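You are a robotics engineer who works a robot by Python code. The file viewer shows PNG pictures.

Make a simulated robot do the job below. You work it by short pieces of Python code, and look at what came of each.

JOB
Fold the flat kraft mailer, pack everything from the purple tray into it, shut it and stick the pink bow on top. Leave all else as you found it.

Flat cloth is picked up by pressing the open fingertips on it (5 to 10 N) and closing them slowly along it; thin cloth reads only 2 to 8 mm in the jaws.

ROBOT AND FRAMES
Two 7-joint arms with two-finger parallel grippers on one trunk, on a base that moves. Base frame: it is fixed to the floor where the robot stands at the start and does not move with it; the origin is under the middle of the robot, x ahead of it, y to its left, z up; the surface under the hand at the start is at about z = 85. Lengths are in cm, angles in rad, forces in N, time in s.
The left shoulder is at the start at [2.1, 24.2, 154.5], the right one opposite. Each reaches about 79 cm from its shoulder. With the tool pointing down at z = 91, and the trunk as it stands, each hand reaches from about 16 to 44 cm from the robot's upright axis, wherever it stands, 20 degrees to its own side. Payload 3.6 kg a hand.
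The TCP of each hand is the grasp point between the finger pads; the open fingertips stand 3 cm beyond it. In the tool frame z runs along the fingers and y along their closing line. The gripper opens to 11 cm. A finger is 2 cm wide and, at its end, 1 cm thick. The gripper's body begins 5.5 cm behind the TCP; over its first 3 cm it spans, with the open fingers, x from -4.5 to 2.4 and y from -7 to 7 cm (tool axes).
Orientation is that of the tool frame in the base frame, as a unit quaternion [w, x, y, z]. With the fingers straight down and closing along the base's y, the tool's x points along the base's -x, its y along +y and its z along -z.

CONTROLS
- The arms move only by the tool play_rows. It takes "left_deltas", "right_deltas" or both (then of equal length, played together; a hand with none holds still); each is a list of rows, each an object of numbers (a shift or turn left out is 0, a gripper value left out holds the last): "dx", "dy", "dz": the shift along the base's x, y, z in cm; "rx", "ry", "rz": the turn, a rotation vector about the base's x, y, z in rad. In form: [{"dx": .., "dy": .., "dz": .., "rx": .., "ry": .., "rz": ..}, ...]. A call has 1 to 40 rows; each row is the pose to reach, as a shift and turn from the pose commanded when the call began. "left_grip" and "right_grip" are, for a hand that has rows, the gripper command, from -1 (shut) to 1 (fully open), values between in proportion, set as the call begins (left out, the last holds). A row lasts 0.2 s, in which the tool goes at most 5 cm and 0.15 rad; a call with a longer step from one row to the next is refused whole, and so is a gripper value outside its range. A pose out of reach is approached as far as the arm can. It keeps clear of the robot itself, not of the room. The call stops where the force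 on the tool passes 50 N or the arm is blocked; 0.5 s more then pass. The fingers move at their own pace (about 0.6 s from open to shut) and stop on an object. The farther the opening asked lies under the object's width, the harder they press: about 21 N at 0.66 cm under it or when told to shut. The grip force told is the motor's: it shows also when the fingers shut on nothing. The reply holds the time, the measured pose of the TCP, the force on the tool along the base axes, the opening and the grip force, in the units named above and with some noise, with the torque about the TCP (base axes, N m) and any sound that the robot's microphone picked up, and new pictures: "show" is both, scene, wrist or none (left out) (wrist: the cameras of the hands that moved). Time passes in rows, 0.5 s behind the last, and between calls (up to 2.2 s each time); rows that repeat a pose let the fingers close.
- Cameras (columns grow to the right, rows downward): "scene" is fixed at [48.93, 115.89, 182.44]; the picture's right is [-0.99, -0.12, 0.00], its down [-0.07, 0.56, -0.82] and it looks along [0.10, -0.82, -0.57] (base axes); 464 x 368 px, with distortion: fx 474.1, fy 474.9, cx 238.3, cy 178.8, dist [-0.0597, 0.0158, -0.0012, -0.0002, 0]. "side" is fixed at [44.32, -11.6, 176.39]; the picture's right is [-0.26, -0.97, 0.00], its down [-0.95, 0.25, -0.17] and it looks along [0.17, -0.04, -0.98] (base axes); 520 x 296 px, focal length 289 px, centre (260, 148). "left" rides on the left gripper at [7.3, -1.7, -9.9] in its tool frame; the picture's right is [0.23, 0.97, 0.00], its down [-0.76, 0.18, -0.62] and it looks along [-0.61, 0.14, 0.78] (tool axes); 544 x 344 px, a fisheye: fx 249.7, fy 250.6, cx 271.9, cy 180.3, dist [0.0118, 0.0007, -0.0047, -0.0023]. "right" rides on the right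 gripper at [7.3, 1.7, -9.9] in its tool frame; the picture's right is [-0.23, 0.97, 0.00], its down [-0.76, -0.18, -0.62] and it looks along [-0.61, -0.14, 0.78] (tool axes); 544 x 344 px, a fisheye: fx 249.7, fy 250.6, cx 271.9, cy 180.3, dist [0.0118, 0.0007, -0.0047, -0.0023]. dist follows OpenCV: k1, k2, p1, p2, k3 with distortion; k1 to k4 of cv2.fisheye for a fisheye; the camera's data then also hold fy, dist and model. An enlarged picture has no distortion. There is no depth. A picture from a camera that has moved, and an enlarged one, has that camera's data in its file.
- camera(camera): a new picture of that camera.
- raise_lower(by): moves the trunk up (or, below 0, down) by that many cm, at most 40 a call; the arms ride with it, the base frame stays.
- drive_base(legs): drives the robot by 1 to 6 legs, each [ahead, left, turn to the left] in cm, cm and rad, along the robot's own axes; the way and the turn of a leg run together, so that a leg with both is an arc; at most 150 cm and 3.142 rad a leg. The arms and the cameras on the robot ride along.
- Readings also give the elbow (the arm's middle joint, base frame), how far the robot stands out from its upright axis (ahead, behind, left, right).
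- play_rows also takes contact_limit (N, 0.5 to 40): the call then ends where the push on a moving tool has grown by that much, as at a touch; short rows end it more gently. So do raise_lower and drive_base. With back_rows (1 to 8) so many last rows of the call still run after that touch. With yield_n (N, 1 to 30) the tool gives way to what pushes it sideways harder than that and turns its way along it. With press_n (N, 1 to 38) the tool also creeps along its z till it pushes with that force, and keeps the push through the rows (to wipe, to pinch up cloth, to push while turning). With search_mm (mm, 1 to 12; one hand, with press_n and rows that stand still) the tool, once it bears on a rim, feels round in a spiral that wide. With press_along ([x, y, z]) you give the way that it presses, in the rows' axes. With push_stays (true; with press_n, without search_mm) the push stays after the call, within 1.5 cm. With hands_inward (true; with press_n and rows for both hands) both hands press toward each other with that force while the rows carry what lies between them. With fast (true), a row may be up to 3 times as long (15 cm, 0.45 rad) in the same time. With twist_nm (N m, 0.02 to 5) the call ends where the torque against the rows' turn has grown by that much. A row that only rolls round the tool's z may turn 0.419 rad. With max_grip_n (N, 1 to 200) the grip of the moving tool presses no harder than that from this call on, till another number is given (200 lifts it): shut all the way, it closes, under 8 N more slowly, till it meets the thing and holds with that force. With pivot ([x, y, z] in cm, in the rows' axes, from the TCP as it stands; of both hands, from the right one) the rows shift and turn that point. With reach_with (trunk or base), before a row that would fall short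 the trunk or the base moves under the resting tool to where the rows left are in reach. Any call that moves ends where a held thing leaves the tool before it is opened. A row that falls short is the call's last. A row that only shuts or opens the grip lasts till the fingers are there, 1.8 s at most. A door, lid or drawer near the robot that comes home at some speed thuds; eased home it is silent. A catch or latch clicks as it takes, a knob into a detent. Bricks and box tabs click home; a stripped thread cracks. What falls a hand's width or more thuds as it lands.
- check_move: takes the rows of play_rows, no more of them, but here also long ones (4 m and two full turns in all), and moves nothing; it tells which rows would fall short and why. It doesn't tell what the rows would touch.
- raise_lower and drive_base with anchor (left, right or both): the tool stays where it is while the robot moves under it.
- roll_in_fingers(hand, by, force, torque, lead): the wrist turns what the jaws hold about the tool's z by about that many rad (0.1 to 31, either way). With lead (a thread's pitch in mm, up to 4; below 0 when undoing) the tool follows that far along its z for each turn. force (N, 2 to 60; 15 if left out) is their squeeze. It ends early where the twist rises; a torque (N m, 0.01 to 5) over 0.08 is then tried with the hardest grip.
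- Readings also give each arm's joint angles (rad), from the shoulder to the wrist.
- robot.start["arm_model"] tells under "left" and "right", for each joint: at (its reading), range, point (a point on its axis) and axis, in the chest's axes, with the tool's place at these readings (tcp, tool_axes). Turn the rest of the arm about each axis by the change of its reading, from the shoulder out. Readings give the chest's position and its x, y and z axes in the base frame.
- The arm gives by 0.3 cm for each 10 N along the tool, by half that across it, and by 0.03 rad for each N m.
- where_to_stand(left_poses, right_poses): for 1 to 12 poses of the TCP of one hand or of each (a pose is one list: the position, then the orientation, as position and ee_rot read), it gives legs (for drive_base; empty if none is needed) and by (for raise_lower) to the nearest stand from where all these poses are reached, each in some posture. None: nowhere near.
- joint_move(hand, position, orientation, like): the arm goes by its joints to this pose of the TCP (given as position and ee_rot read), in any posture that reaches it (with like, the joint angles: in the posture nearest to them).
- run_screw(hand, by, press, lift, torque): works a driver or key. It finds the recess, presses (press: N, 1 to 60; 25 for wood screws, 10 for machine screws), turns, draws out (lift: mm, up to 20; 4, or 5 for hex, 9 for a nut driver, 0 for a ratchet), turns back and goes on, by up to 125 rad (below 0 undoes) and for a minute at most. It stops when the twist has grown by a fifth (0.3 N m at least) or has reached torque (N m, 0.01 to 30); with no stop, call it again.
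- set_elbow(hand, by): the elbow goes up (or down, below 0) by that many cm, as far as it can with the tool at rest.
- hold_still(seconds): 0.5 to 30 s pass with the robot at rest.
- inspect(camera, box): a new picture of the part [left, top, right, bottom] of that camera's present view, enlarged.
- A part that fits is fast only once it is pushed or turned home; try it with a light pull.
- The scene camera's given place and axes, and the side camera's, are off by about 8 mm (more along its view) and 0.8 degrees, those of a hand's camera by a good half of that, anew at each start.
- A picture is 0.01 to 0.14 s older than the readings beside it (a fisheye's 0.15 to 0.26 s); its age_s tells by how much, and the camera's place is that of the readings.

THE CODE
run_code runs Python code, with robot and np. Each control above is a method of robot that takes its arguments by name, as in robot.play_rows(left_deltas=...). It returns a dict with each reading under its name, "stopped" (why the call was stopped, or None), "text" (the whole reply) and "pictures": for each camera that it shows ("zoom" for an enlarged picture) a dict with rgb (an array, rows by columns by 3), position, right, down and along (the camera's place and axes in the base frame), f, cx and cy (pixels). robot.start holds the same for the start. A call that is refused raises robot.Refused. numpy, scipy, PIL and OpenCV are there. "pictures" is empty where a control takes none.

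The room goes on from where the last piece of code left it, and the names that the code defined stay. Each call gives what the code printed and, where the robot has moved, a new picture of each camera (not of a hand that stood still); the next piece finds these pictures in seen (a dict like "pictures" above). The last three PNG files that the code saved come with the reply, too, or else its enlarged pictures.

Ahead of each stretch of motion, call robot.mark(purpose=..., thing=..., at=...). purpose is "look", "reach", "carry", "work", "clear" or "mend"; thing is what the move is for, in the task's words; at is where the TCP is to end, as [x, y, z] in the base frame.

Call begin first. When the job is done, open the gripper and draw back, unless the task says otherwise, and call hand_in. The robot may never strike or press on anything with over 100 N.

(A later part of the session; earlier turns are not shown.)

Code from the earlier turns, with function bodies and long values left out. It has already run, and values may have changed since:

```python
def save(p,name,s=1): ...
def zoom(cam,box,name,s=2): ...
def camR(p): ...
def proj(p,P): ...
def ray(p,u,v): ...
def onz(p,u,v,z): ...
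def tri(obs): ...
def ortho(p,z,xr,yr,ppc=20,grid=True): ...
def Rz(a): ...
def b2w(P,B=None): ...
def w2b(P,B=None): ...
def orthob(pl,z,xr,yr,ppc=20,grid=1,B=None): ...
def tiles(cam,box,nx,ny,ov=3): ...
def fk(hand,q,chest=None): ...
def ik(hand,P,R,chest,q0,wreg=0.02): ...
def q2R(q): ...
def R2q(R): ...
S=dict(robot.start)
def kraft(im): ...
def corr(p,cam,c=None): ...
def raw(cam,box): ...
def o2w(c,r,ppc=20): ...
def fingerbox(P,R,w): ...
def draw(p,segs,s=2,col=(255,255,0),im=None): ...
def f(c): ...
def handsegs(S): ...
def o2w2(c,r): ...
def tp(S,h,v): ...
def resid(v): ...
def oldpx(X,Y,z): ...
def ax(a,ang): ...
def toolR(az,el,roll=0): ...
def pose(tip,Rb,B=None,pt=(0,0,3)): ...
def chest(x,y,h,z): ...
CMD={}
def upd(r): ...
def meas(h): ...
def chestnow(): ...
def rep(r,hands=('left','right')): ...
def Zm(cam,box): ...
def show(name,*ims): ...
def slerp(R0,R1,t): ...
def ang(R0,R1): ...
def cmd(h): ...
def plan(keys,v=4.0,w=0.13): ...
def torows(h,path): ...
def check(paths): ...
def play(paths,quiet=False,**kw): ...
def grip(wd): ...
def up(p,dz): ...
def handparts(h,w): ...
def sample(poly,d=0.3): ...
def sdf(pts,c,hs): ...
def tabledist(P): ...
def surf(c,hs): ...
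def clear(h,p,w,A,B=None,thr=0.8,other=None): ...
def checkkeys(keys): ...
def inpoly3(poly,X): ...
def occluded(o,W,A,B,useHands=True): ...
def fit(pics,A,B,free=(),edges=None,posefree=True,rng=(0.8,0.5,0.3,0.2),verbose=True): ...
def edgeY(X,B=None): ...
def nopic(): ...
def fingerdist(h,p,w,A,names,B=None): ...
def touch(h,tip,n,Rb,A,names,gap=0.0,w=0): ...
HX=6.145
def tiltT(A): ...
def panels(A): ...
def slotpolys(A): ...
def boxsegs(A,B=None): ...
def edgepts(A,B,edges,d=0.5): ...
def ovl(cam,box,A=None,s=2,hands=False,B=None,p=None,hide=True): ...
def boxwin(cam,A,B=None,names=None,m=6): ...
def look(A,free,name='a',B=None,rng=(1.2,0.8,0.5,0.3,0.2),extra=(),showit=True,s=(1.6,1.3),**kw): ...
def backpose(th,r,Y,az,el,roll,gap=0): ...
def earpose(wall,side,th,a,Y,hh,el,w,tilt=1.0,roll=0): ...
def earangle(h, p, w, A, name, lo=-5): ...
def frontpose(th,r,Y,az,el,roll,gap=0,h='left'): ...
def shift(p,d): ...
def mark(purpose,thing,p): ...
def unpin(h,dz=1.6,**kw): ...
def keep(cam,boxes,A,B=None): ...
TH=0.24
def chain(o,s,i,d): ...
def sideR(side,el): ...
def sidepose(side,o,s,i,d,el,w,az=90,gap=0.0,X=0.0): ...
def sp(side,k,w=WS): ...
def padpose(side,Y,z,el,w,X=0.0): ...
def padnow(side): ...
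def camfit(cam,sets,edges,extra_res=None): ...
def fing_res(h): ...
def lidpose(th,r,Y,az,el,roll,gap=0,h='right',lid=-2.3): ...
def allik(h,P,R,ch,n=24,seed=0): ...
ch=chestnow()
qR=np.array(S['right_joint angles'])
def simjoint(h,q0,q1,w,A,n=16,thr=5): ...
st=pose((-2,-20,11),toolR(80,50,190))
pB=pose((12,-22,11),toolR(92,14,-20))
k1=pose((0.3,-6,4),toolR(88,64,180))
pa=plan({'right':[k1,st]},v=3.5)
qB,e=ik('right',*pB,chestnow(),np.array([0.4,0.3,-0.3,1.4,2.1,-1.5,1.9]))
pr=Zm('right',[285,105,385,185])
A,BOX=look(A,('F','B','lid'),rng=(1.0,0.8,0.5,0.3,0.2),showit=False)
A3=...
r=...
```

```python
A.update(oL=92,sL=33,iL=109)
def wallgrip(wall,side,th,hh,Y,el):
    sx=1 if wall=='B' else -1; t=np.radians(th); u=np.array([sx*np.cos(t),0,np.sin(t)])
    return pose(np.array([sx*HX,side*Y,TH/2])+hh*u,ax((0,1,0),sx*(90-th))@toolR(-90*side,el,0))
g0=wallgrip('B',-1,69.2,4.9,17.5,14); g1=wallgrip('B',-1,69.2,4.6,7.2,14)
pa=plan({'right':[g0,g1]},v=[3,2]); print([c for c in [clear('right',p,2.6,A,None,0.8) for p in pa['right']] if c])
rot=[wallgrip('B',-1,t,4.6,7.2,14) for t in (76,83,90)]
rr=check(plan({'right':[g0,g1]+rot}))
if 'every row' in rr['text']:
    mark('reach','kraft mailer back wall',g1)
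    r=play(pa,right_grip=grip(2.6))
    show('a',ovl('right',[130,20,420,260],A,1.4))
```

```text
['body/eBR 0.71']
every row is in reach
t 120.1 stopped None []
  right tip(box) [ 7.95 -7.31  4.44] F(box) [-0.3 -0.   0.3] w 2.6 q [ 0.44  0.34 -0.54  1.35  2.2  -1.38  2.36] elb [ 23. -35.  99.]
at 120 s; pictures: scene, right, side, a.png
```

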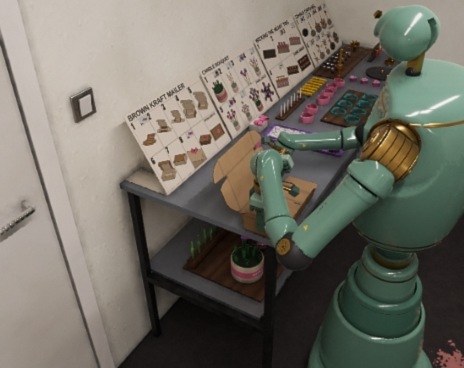

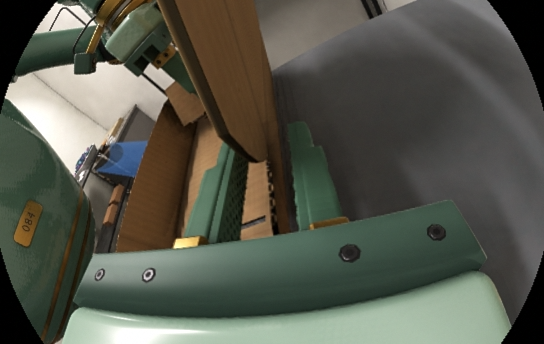

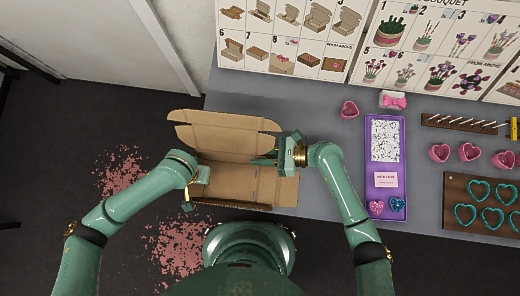

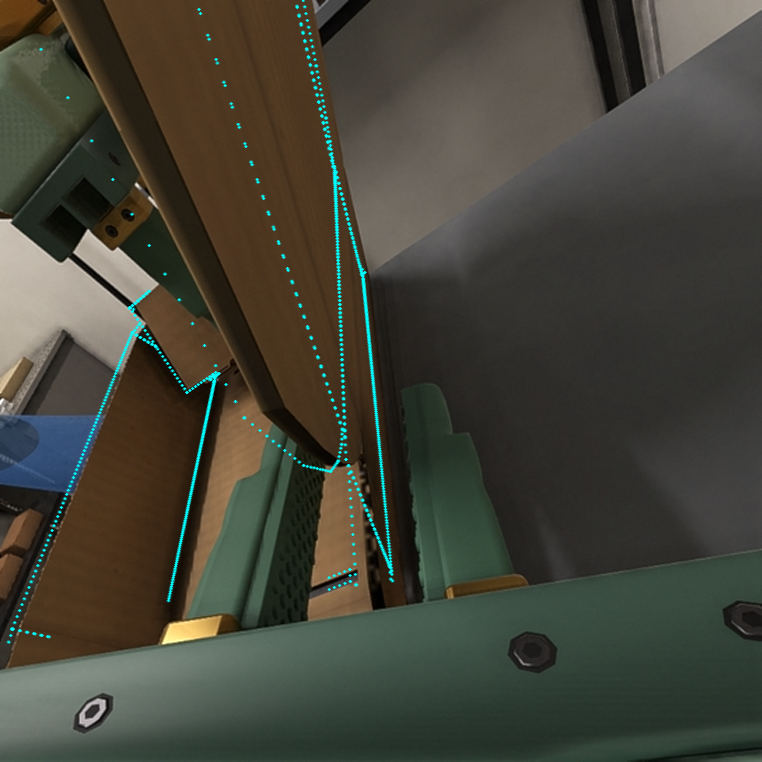

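```python
mark('work','kraft mailer back wall',rot[-1])
g1c=shift(g1,(-0.12,0.05,0))
r=play({'right':[g1c]*2},right_grip=-1)
rot=[shift(wallgrip('B',-1,t,4.6,7.2,14),(-0.12,0.05,0)) for t in (73,77,81,85,89)]
r=play({'right':rot}); rep(r,['left'])
A,BOX=look(dict(A,B=89),('F','B','lid'),rng=(1.0,0.8,0.5,0.3,0.2),showit=False)
show('a',ovl('left',[200,0,420,250],None,1.3),ovl('side',boxwin('side',A),A,1.8))
```

```text
t 120.7 stopped None []
  right tip(box) [ 7.8  -7.11  4.35] F(box) [1.1 0.3 2.3] w 0.3 q [ 0.44  0.34 -0.54  1.35  2.2  -1.38  2.36] elb [ 23. -35.  99.]
t 122.3 stopped None []
  right tip(box) [ 6.1  -7.1   4.74] F(box) [-0.4  0.1  4.3] w 0.3 q [ 0.3   0.33 -0.45  1.53  2.04 -1.31  2.1 ] elb [ 19. -34.  98.]
t 122.3 stopped None []
  left tip(box) [0.3  8.59 2.59] F(box) [-0.9  0.4  0.5] w 4.21 q [ 0.61  0.5  -0.86  1.99  1.69 -2.44  1.87] elb [ 47.  32. 102.]
fit o [52.9  -2.67 85.15] yaw -21.52 {'F': np.float64(78.4), 'B': np.float64(90.3), 'lid': np.float64(-2.5)} n [229, 190] med 0.038
at 122 s; pictures: scene, right, side, a.png
```

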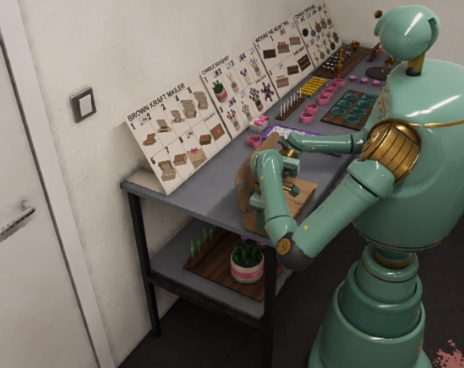

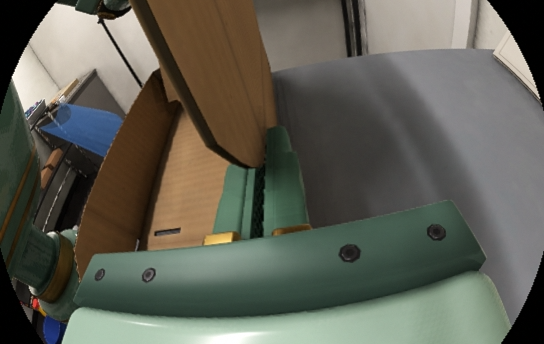

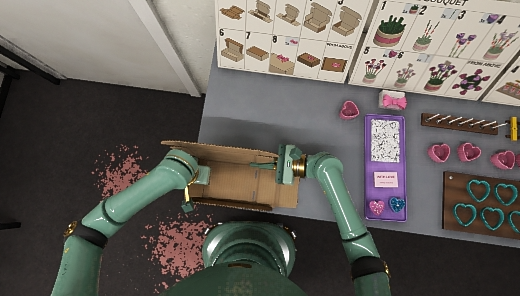

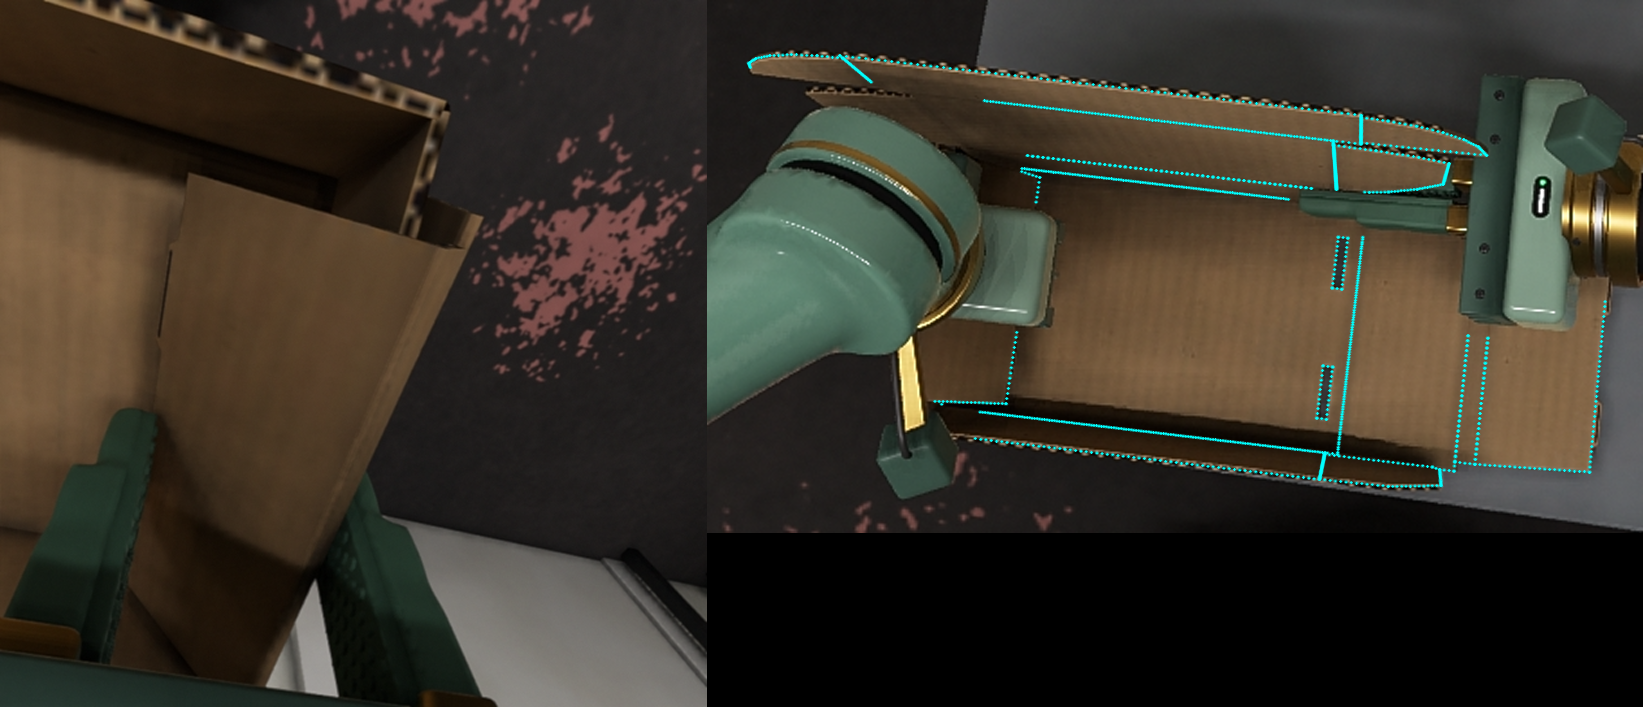

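```python
mark('work','kraft mailer side wall',padpose(1,9,1.1,90,1.3))
p=padpose(1,6.5,1.8,90,4.1); r=play(plan({'left':[p]},v=0.15),contact_limit=10); print(padnow(1),S['left_finger_force']); rep(r,['right'])
A,BOX=look(A,('F','B','lid'),rng=(1.0,0.8,0.5,0.3,0.2),showit=False)
show('a',ovl('left',[200,0,420,250],None,1.3),ovl('left',[315,15,375,75],None,1.3))
```

```text
t 125.0 stopped None []
  left tip(box) [0.23 8.63 1.64] F(box) [ 0.8 -1.2  0.4] w 4.21 q [ 0.58  0.5  -0.85  1.97  1.63 -2.41  1.82] elb [ 46.  32. 102.]
(array([0.23, 6.53, 1.62]), array([ 0.24, 10.74,  1.66])) 0.8
t 125.0 stopped None []
  right tip(box) [ 6.16 -7.05  4.74] F(box) [-0.8 -1.   4.6] w 0.3 q [ 0.3   0.33 -0.45  1.52  2.05 -1.31  2.09] elb [ 19. -34.  98.]
fit o [52.83 -2.69 85.15] yaw -21.23 {'F': np.float64(78.5), 'B': np.float64(90.9), 'lid': np.float64(-3.2)} n [226, 187] med 0.037
at 125 s; pictures: scene, left, side, a.png
```

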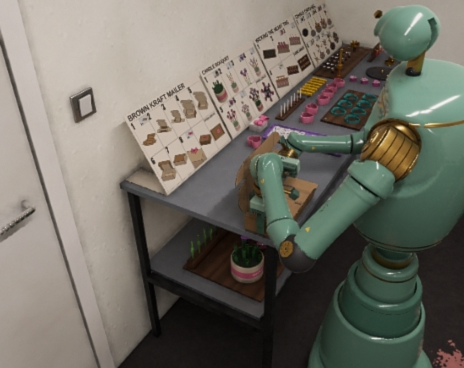

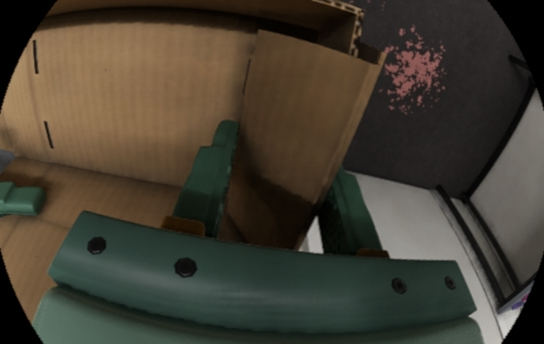

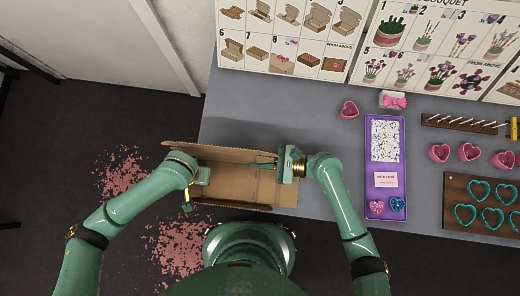

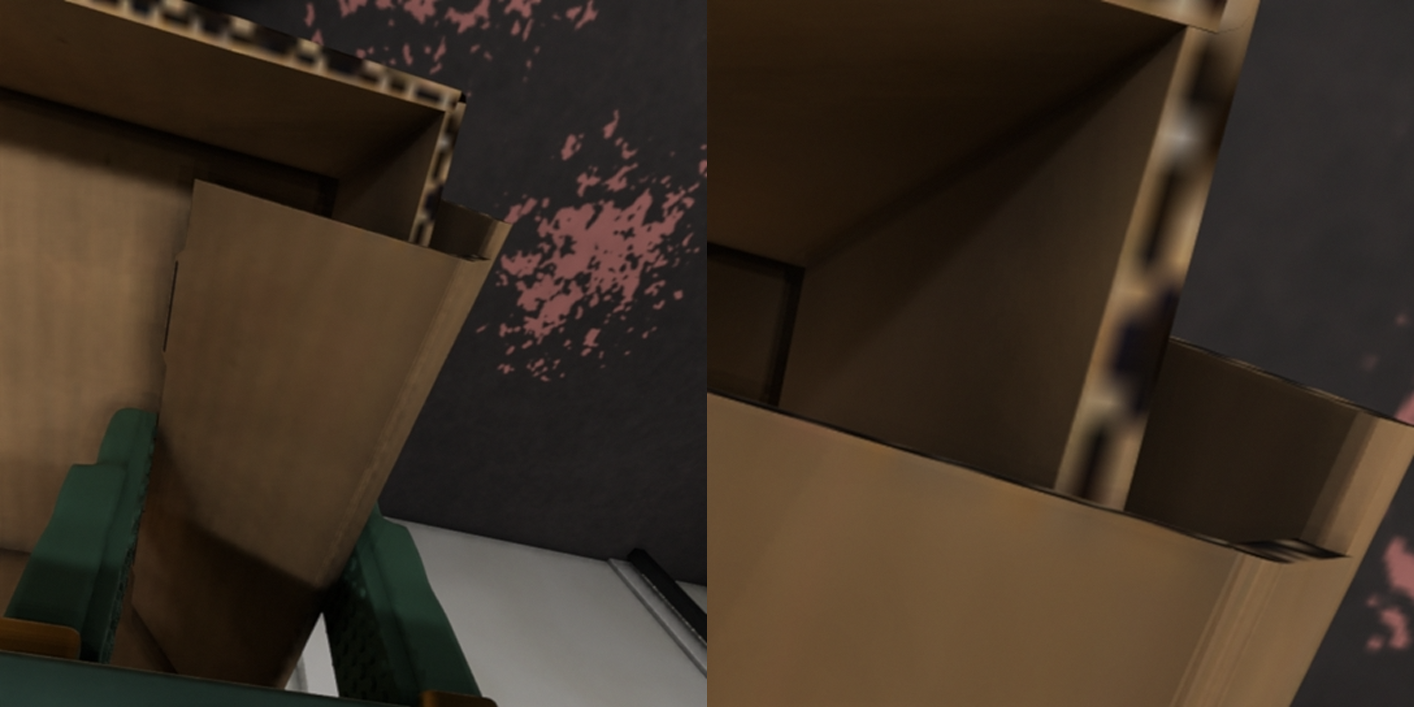

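```python
for w,Y,z in((3.4,7.05,1.45),(2.7,7.7,1.2),(2.0,8.35,1.0)):
    p=padpose(1,Y,z,90,w); r=play(plan({'left':[p]},v=0.4),left_grip=grip(w)); print(padnow(1),S['left_finger_force'])
    if r['stopped'] or S['left_finger_force']>12: break
rep(r,['right'])
A,BOX=look(A,('F','B','lid'),rng=(1.0,0.8,0.5,0.3,0.2),showit=False)
show('a',ovl('left',[200,0,420,250],None,1.3),ovl('left',[300,15,380,85],None,1.3))
```

```text
t 125.5 stopped None []
  left tip(box) [0.25 8.89 1.32] F(box) [0.6 0.3 0. ] w 3.23 q [ 0.57  0.5  -0.84  1.97  1.61 -2.4   1.8 ] elb [ 46.  32. 102.]
(array([0.24, 7.28, 1.31]), array([ 0.26, 10.51,  1.33])) 0.9
t 126.2 stopped None []
  left tip(box) [0.16 9.22 1.07] F(box) [ 1.1 -1.5 -0.1] w 2.52 q [ 0.55  0.49 -0.82  1.97  1.6  -2.4   1.78] elb [ 45.  32. 102.]
(array([0.16, 7.96, 1.06]), array([ 0.17, 10.48,  1.08])) 0.8
t 126.8 stopped None []
  left tip(box) [0.19 9.51 0.85] F(box) [ 0.  -0.9 -0.4] w 1.79 q [ 0.54  0.5  -0.81  1.97  1.59 -2.39  1.76] elb [ 45.  32. 102.]
(array([0.19, 8.62, 0.85]), array([ 0.19, 10.41,  0.85])) 0.2
t 126.8 stopped None []
  right tip(box) [ 6.19 -7.06  4.73] F(box) [-0.9 -1.1  5.4] w 0.3 q [ 0.3   0.33 -0.46  1.52  2.04 -1.31  2.1 ] elb [ 19. -34.  98.]
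fit o [52.87 -2.75 85.15] yaw -21.21 {'F': np.float64(78.1), 'B': np.float64(91.1), 'lid': np.float64(-3.1)} n [235, 191] med 0.036
at 127 s; pictures: scene, left, side, a.png
```

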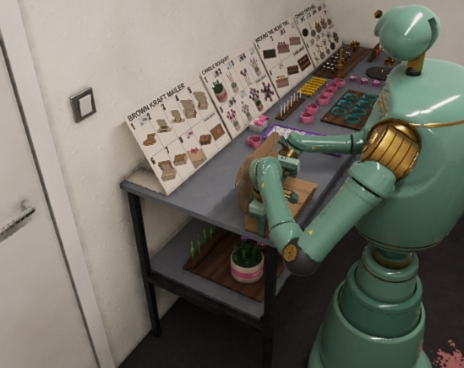

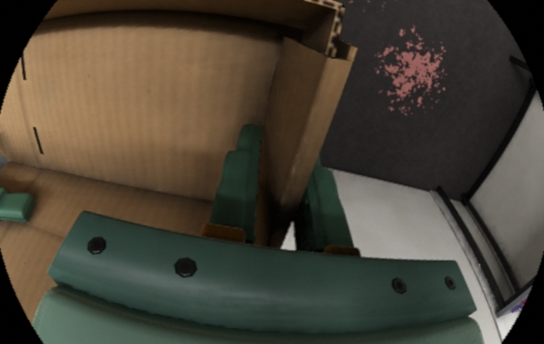

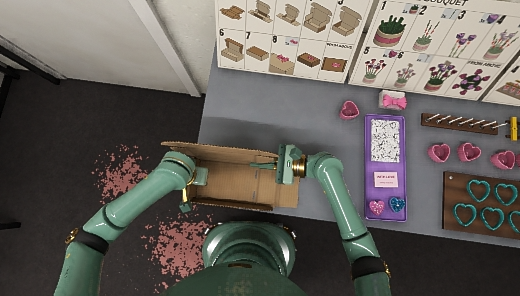

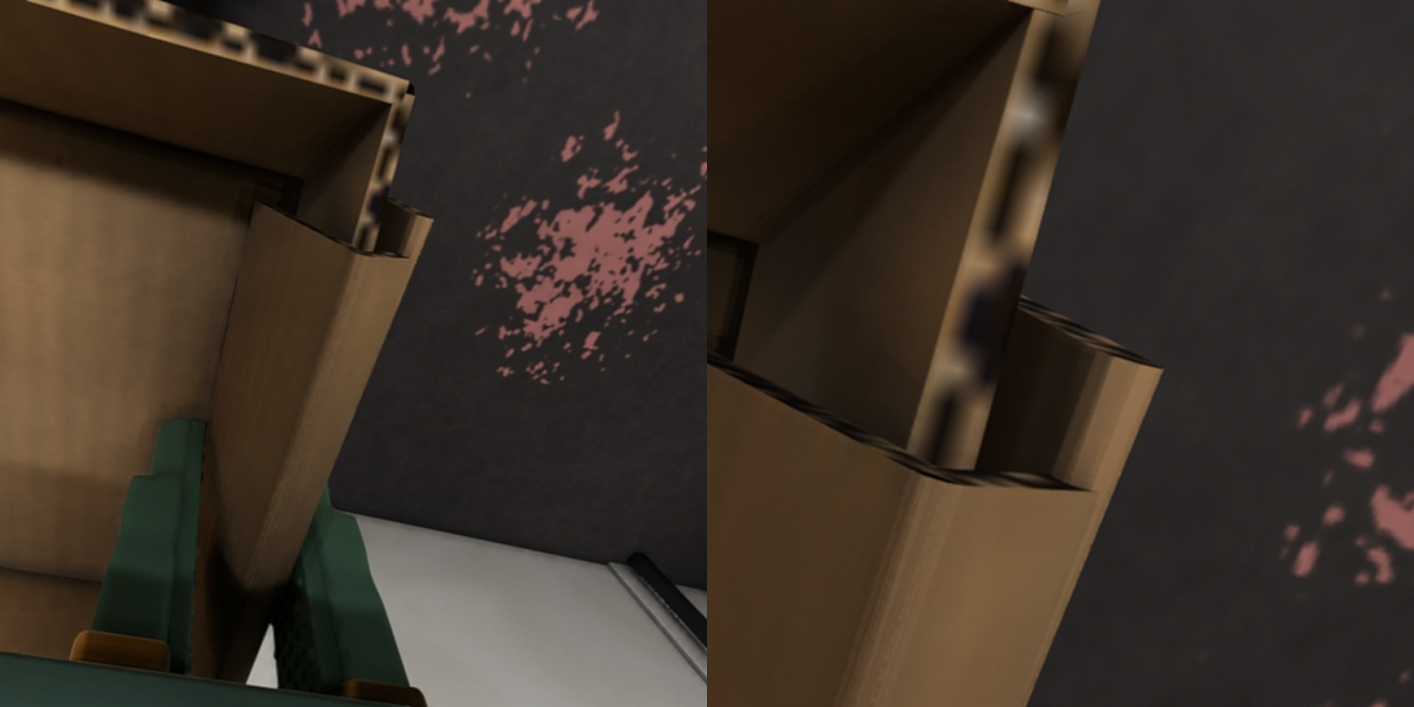

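```python
p=padpose(1,8.95,1.4,90,1.4); r=play(plan({'left':[p]},v=0.3),left_grip=grip(1.4)); print(padnow(1),S['left_finger_force'])
c=cmd('left'); r=play(plan({'left':[shift(c,(0,0.7,0))]},v=0.1),contact_limit=7); print(padnow(1),S['left_finger_force']); rep(r,['right'])
show('a',ovl('left',[200,0,420,250],None,1.3),ovl('left',[290,15,370,85],None,1.3))
```

```text
t 127.5 stopped None []
  left tip(box) [0.26 9.72 1.07] F(box) [ 1.  -1.3 -1.6] w 1.36 q [ 0.55  0.51 -0.81  1.97  1.61 -2.4   1.77] elb [ 45.  32. 102.]
(array([0.26, 9.04, 1.06]), array([ 0.26, 10.4 ,  1.08])) 1.9
t 129.3 stopped None []
  left tip(box) [ 0.15 10.26  1.29] F(box) [ 1.4 -6.1 -1.4] w 1.54 q [ 0.54  0.52 -0.8   1.98  1.6  -2.39  1.76] elb [ 45.  33. 102.]
(array([0.15, 9.49, 1.28]), array([ 0.15, 11.03,  1.3 ])) 3.2
t 129.3 stopped None []
  right tip(box) [ 6.08 -6.86  4.89] F(box) [-1.6  5.4  4.6] w 0.3 q [ 0.3   0.32 -0.45  1.52  2.05 -1.31  2.09] elb [ 20. -33.  97.]
at 129 s; pictures: scene, left, side, a.png
```

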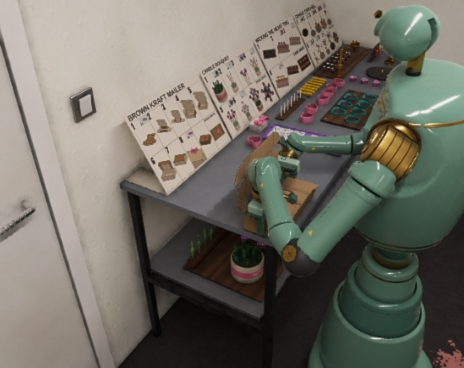

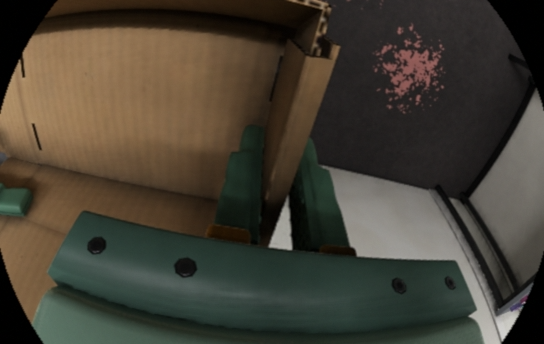

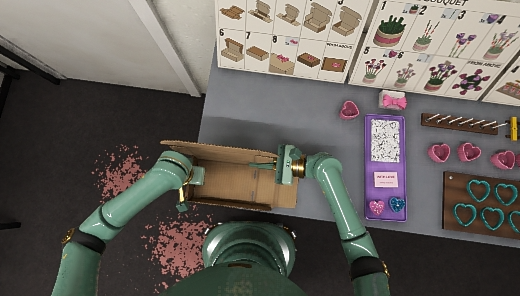

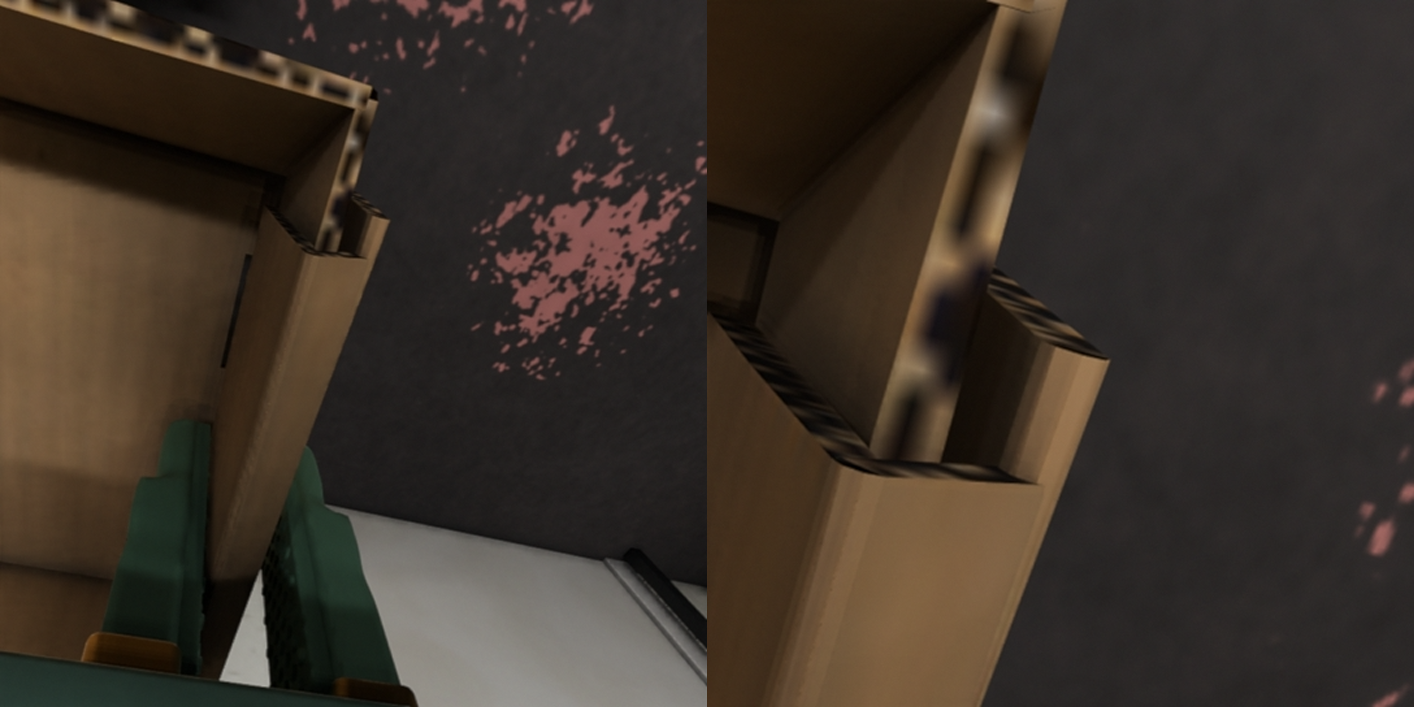

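```python
c=cmd('left'); ks=[shift(c,(0,0.45,0)),shift(c,(0,0.45,-1.05))]
r=play(plan({'left':ks},v=[0.23,0.15])); print(padnow(1),S['left_finger_force']); rep(r,['right'])
A,BOX=look(A,('F','B','lid'),rng=(1.0,0.8,0.5,0.3,0.2),showit=False)
show('a',ovl('left',[200,0,420,250],None,1.3),ovl('left',[290,15,370,85],None,1.3))
```

```text
t 131.4 stopped None []
  left tip(box) [ 0.19 10.56  0.43] F(box) [-0.3 -9.2  7.4] w 1.59 q [ 0.52  0.52 -0.78  1.96  1.56 -2.34  1.7 ] elb [ 45.  33. 102.]
(array([0.18, 9.76, 0.43]), array([ 0.2 , 11.35,  0.43])) 4.2
t 131.4 stopped None []
  right tip(box) [ 6.05 -6.53  4.81] F(box) [-1.1 10.3  2.5] w 0.3 q [ 0.3   0.32 -0.46  1.53  2.02 -1.3   2.1 ] elb [ 20. -33.  98.]
fit o [53.13 -2.2  85.15] yaw -22.28 {'F': np.float64(78.4), 'B': np.float64(91.1), 'lid': np.float64(-3.1)} n [245, 203] med 0.041
at 131 s; pictures: scene, left, side, a.png
```

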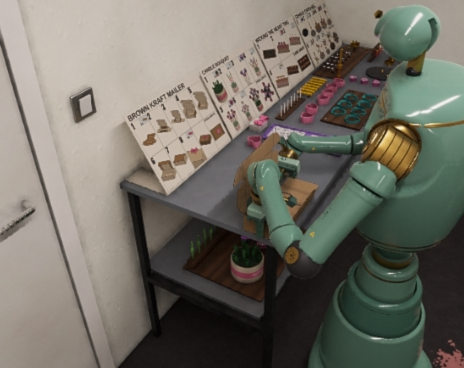

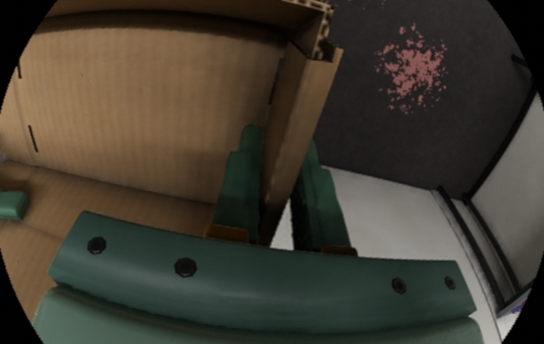

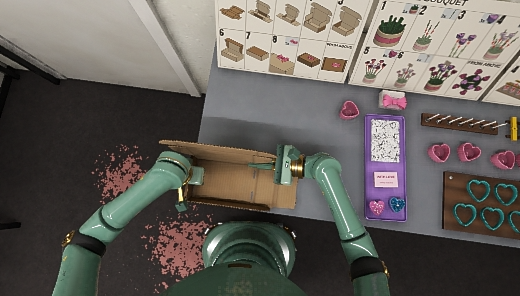

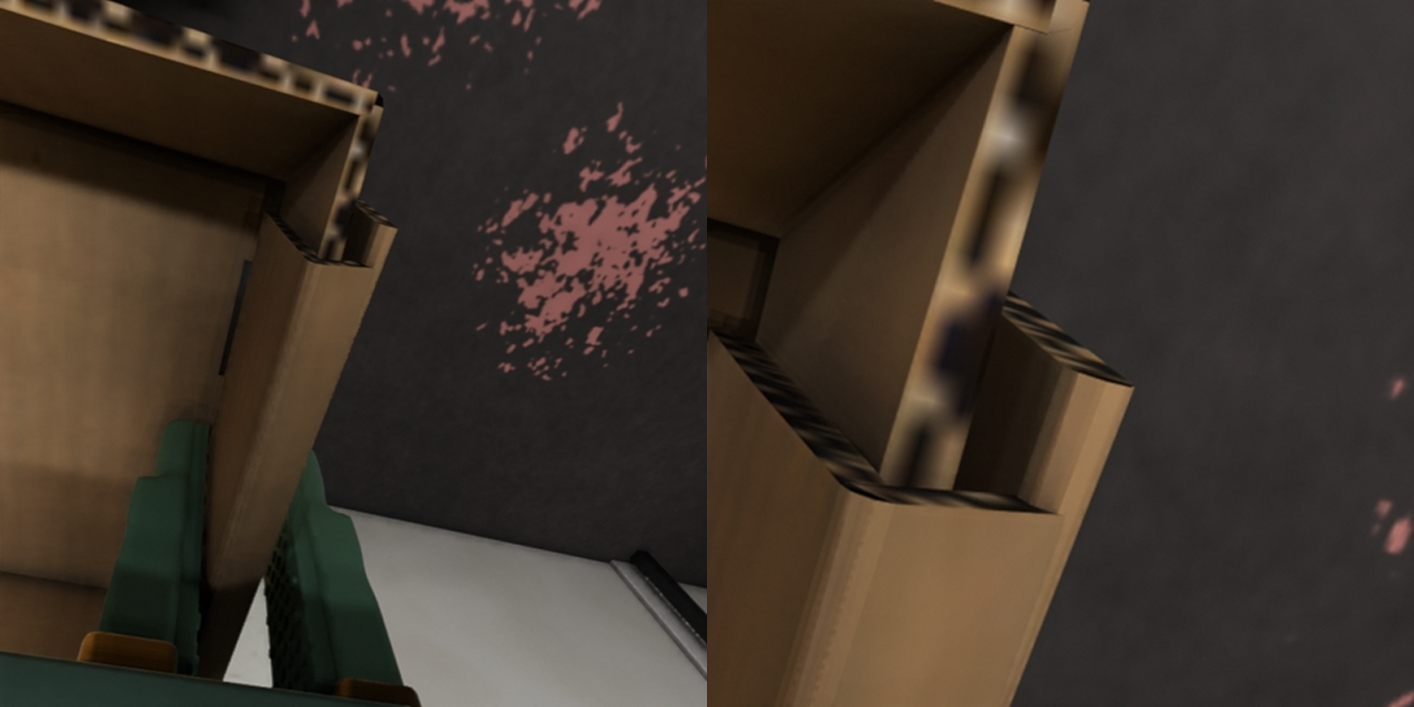

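```python
def pitchpose(side,X,Yc,z,beta): return pose((X,side*Yc,z),ax((0,1,0),-beta)@sideR(side,90))
print((ax((0,1,0),-47)@sideR(1,90)).round(2))
c=cmd('left'); print('cmd tip',w2b(c[0]+3*c[1][:,2]),padnow(1))
Bn={'o':np.array([52.9,-2.7,85.15]),'yaw':np.radians(-21.3)}; sv=BOX; BOX=Bn
ks=[pitchpose(1,0.1,9.7,1.5,0)]+[pitchpose(1,0,9.7,1.7,b) for b in(12,24,36,47)]+[pitchpose(1,1.5,9.7,1.5,47)]
for p in ks: print(clear('left',p,1.55,dict(A,oL=90,sL=62,iL=118,eFL=90,eBL=90),None,0.9))
BOX=sv
check(plan({'left':ks})); nopic()
```

```text
[[-0.68 -0.    0.73]
 [-0.    1.   -0.  ]
 [-0.73 -0.   -0.68]]
cmd tip [-0.236 10.192  0.35 ] (array([-0.04,  9.16,  0.43]), array([-0.05, 10.75,  0.43]))
tip/oL 0.20 fin/oL 0.20 fin/sL 0.20 fin/iL 0.24 tip/iL 0.24 fin/eBL 0.49 tip/eBL 0.49 tip/eFL 0.49 fin/eFL 0.49
tip/oL 0.20 fin/oL 0.20 fin/sL 0.20 fin/iL 0.24 tip/iL 0.24 tip/eBL 0.49 fin/eFL 0.49 tip/eFL 0.49 fin/eBL 0.49
tip/oL 0.20 fin/oL 0.20 fin/sL 0.20 fin/iL 0.24 tip/iL 0.24 fin/eFL 0.49 tip/eBL 0.49 tip/eFL 0.49 fin/eBL 0.54
fin/oL 0.20 tip/oL 0.20 fin/sL 0.20 brk/iL 0.22 brk/sL 0.22 fin/iL 0.24 tip/iL 0.24 fin/eFL 0.49 tip/eBL 0.49 tip/eFL 0.49 brk/oL 0.59 tip/base 0.73 brk/eFL 0.78 fin/eBL 0.84
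brk/sL 0.10 brk/oL 0.10 brk/iL 0.14 tip/oL 0.20 fin/oL 0.20 fin/sL 0.20 fin/iL 0.24 tip/iL 0.24 body/F 0.30 body/eFL 0.32 brk/eFL 0.39 fin/eFL 0.49 tip/eFL 0.49 tip/eBL 0.49 brk/F 0.53 tip/base 0.59 body/oL 0.81 body/iL 0.81 body/sL 0.81
body/oL -0.43 body/iL -0.42 body/sL -0.42 body/eFL -0.30 brk/oL 0.10 brk/sL 0.10 brk/iL 0.14 fin/oL 0.20 fin/sL 0.20 tip/oL 0.20 fin/iL 0.24 tip/iL 0.24 body/F 0.36 brk/eFL 0.39 tip/base 0.39 fin/eFL 0.49 tip/eBL 0.49 fin/eBL 0.49 tip/eFL 0.49 tip/TABLE 0.77
every row is in reach
at 131 s; pictures: scene, side, none.png
```

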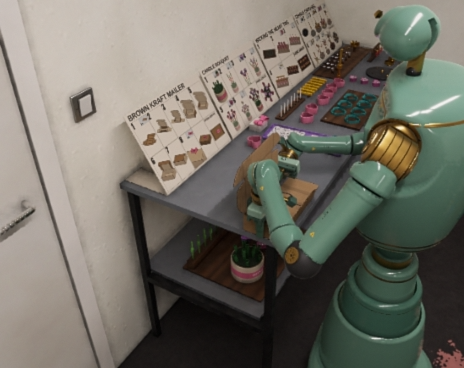

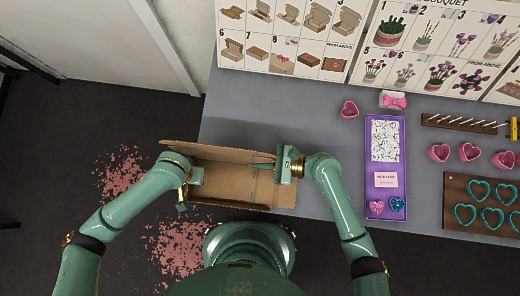

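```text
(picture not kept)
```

```python
sv=BOX; BOX=Bn
ks=[pitchpose(1,0.15,9.75,1.0,0)]+[pitchpose(1,-0.05*b/12,9.7,z,b) for b,z in((12,1.6),(24,1.75),(36,1.8),(47,1.8))]
BOX=sv
mark('work','kraft mailer side wall',ks[-1])
r=play(plan({'left':ks},v=0.5,w=0.08),left_grip=grip(1.6)); print(padnow(1),S['left_finger_force']); rep(r,['right'])
A,BOX=look(A,('F','B','lid'),B=Bn,rng=(1.0,0.8,0.5,0.3,0.2),showit=False)
rep(r); A.update(oL=90,sL=62,iL=118,eFL=90,eBL=90)
show('a',ovl('left',[170,60,400,280],A,1.3),ovl('scene',boxwin('scene',A,names=['oL','F','B']),A,1.8,hands=True))
```

```text
t 134.8 stopped None []
  left tip(box) [-0.34  9.27  1.74] F(box) [ 0.3 -0.5  0.9] w 1.62 q [ 0.15  0.72 -0.99  2.29  0.14 -1.54  1.59] elb [ 37.  41. 102.]
(array([-0.32,  8.46,  1.73]), array([-0.36, 10.08,  1.75])) 0.6
t 134.8 stopped None []
  right tip(box) [ 6.23 -7.42  4.8 ] F(box) [-0.2  1.5  3.6] w 0.3 q [ 0.3   0.33 -0.46  1.53  2.04 -1.3   2.1 ] elb [ 20. -34.  98.]
fit o [53.06 -2.56 85.15] yaw -21.87 {'F': np.float64(75.6), 'B': np.float64(91.7), 'lid': np.float64(-3.6)} n [254, 212] med 0.041
t 134.8 stopped None []
  left tip(box) [-0.34  9.64  1.74] F(box) [ 0.3 -0.5  0.9] w 1.62 q [ 0.15  0.72 -0.99  2.29  0.14 -1.54  1.59] elb [ 37.  41. 102.]
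  right tip(box) [ 6.11 -7.1   4.8 ] F(box) [-0.2  1.5  3.6] w 0.3 q [ 0.3   0.33 -0.46  1.53  2.04 -1.3   2.1 ] elb [ 20. -34.  98.]
at 135 s; pictures: scene, right, left, side, a.png
```

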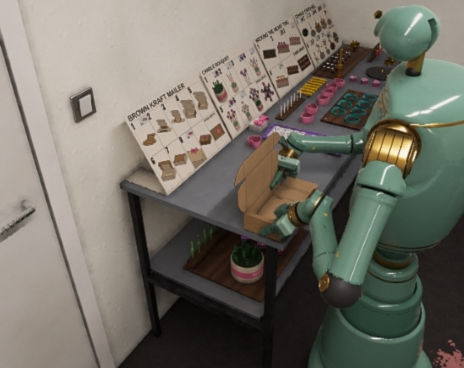

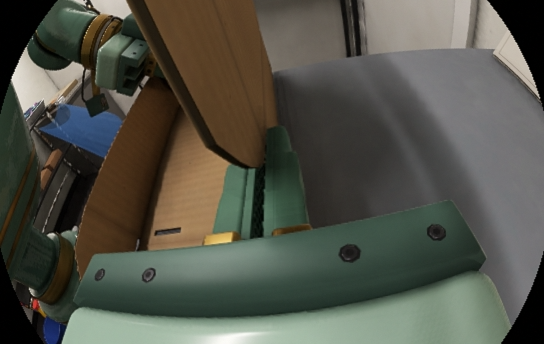

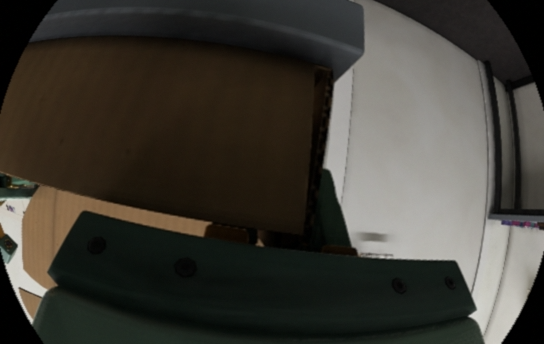

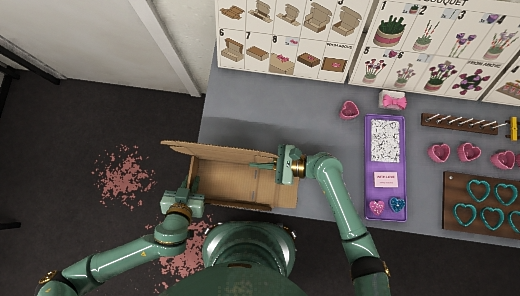

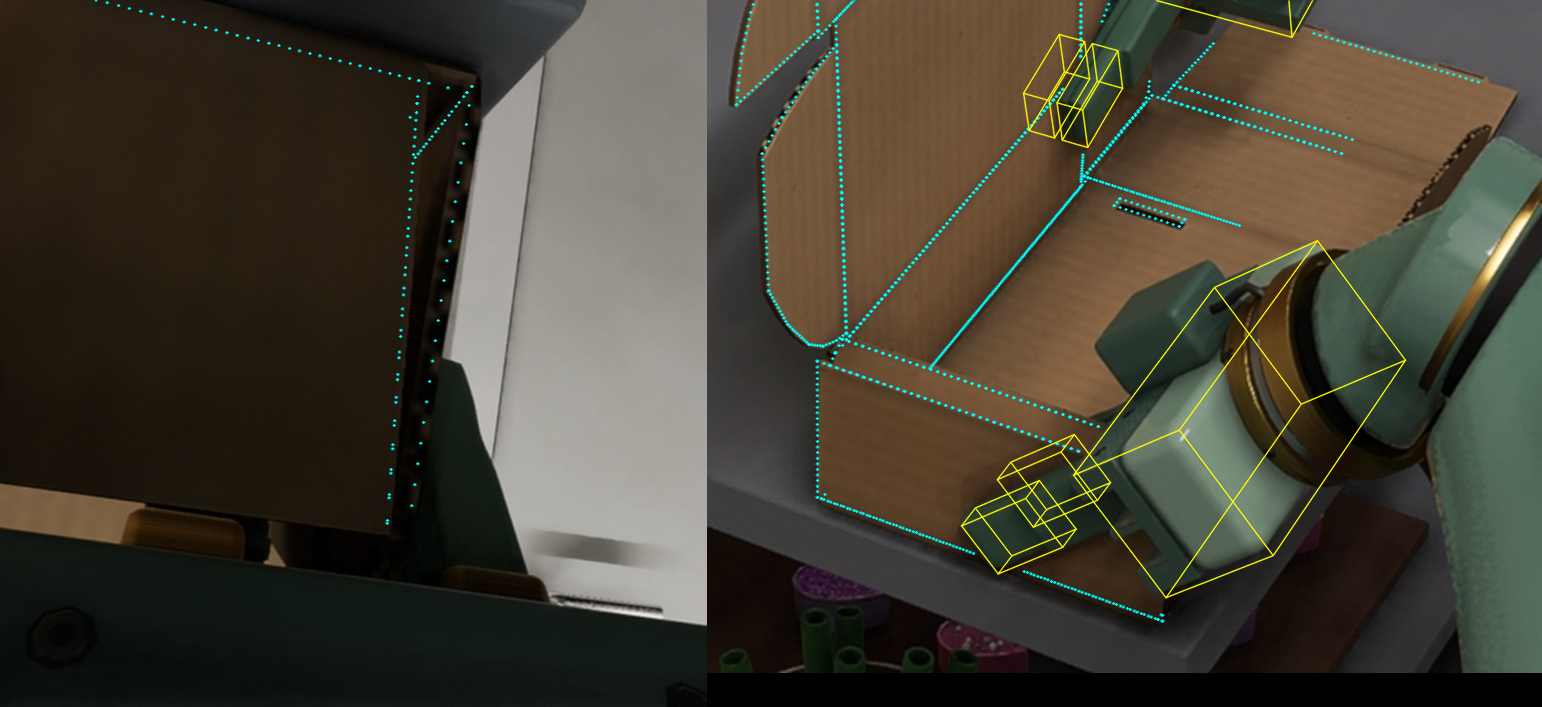

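```python
def tipnow(h): P,R=meas(h); return w2b(P+3*R[:,2])
def tipcmd(h): P,R=cmd(h); return w2b(P+3*R[:,2])
print(tipnow('left'),tipcmd('left'))
c=cmd('left'); t0=tipnow('left')
ks=[shift(c,np.array([X,9.68,z])-t0) for X,z in((-0.35,1.32),(-0.05,1.24),(0.95,1.38),(1.2,1.38))]
r=play(plan({'left':ks},v=0.16),contact_limit=6); print(padnow(1),S['left_finger_force']); rep(r,['right'])
A,BOX=look(dict(A,F=86),('F','B','lid'),rng=(1.0,0.8,0.5,0.3,0.2),showit=False)
show('a',ovl('left',[170,60,400,280],A,1.3),ovl('side',boxwin('side',A,names=['oL','F','B']),A,1.8))
```

```text
[-0.34   9.638  1.744] [-0.389  9.511  1.8  ]
t 137.9 stopped None []
  left tip(box) [1.28 9.63 1.38] F(box) [-2.1 -0.2  1.6] w 1.59 q [ 0.18  0.7  -0.98  2.24  0.17 -1.51  1.56] elb [ 37.  40. 101.]
(array([1.29, 8.83, 1.37]), array([ 1.28, 10.42,  1.39])) 0.9
t 137.9 stopped None []
  right tip(box) [ 6.22 -7.22  4.8 ] F(box) [2.1 0.7 4.2] w 0.28 q [ 0.3   0.33 -0.45  1.54  2.03 -1.3   2.1 ] elb [ 20. -34.  98.]
fit o [53.37 -2.64 85.15] yaw -23.17 {'F': np.float64(87.8), 'B': np.float64(91.5), 'lid': np.float64(-2.9)} n [261, 206] med 0.037
at 138 s; pictures: scene, left, side, a.png
```

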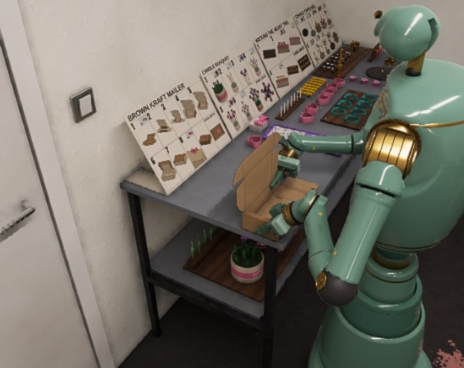

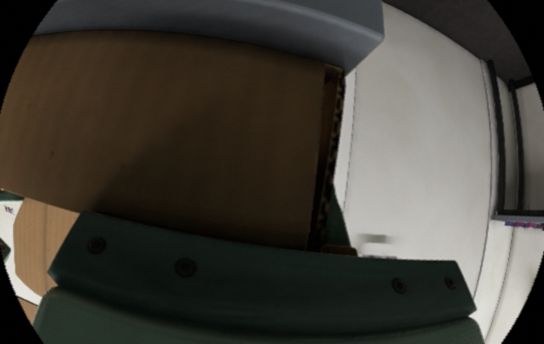

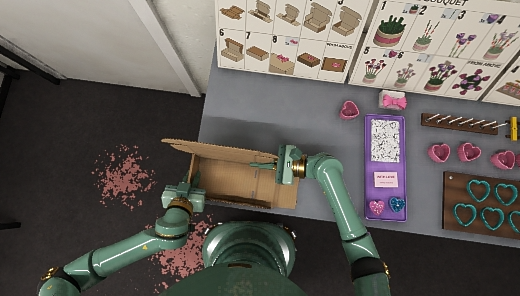

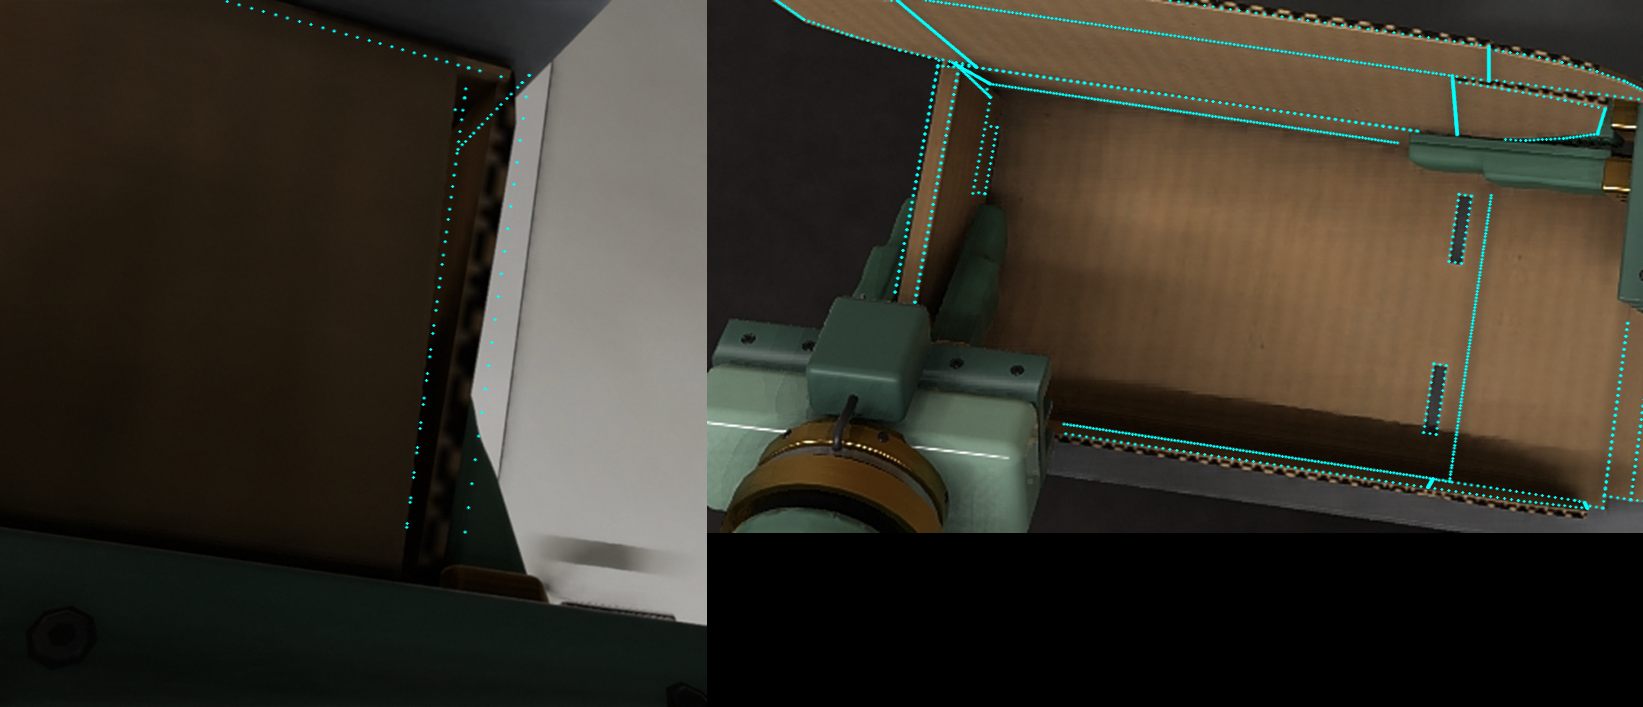

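```python
c=cmd('left'); r=play(plan({'left':[shift(c,(0,0.75,0))]},v=0.19)); print(padnow(1),S['left_finger_force'])
c=cmd('left'); ks=[shift(c,(0.1,0,0.7)),shift(c,(0.6,0,1.45)),shift(c,(2.6,0,1.6))]
r=play(plan({'left':ks},v=0.4)); print(padnow(1),S['left_finger_force']); rep(r,['right'])
A,BOX=look(dict(A,F=85),('F','B','lid'),rng=(1.0,0.8,0.5,0.3,0.2),showit=False)
P,R=meas('left'); print('palm edge',w2b(P+R@[2.4,0,-5.5]),padnow(1))
show('a',ovl('left',[170,60,400,280],None,1.3),ovl('side',boxwin('side',A,names=['oL','F','B']),A,1.8))
```

```text
t 138.9 stopped None []
  left tip(box) [ 0.77 10.26  1.27] F(box) [-0.4 -6.1  0.2] w 1.68 q [ 0.18  0.73 -0.97  2.25  0.17 -1.49  1.56] elb [ 37.  40. 102.]
(array([0.8 , 9.42, 1.27]), array([ 0.75, 11.1 ,  1.28])) 2.9
t 141.6 stopped None []
  left tip(box) [ 3.23 10.34  2.82] F(box) [-3.  -2.3 -0.6] w 1.61 q [ 0.24  0.7  -0.92  2.23  0.27 -1.52  1.51] elb [ 39.  40. 101.]
(array([3.25, 9.53, 2.81]), array([ 3.2 , 11.14,  2.82])) 1.7
t 141.6 stopped None []
  right tip(box) [ 6.17 -7.04  4.8 ] F(box) [3.6 2.7 2.9] w 0.43 q [ 0.29  0.33 -0.44  1.54  2.02 -1.28  2.09] elb [ 19. -34.  97.]
fit o [54.47 -2.34 85.15] yaw -28.09 {'F': np.float64(83.3), 'B': np.float64(90.8), 'lid': np.float64(-1.6)} n [252, 145] med 0.046
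palm edge [-6.3    8.854  6.849] (array([1.59, 8.99, 2.81]), array([ 1.41, 10.59,  2.82]))
at 142 s; pictures: scene, left, side, a.png
```

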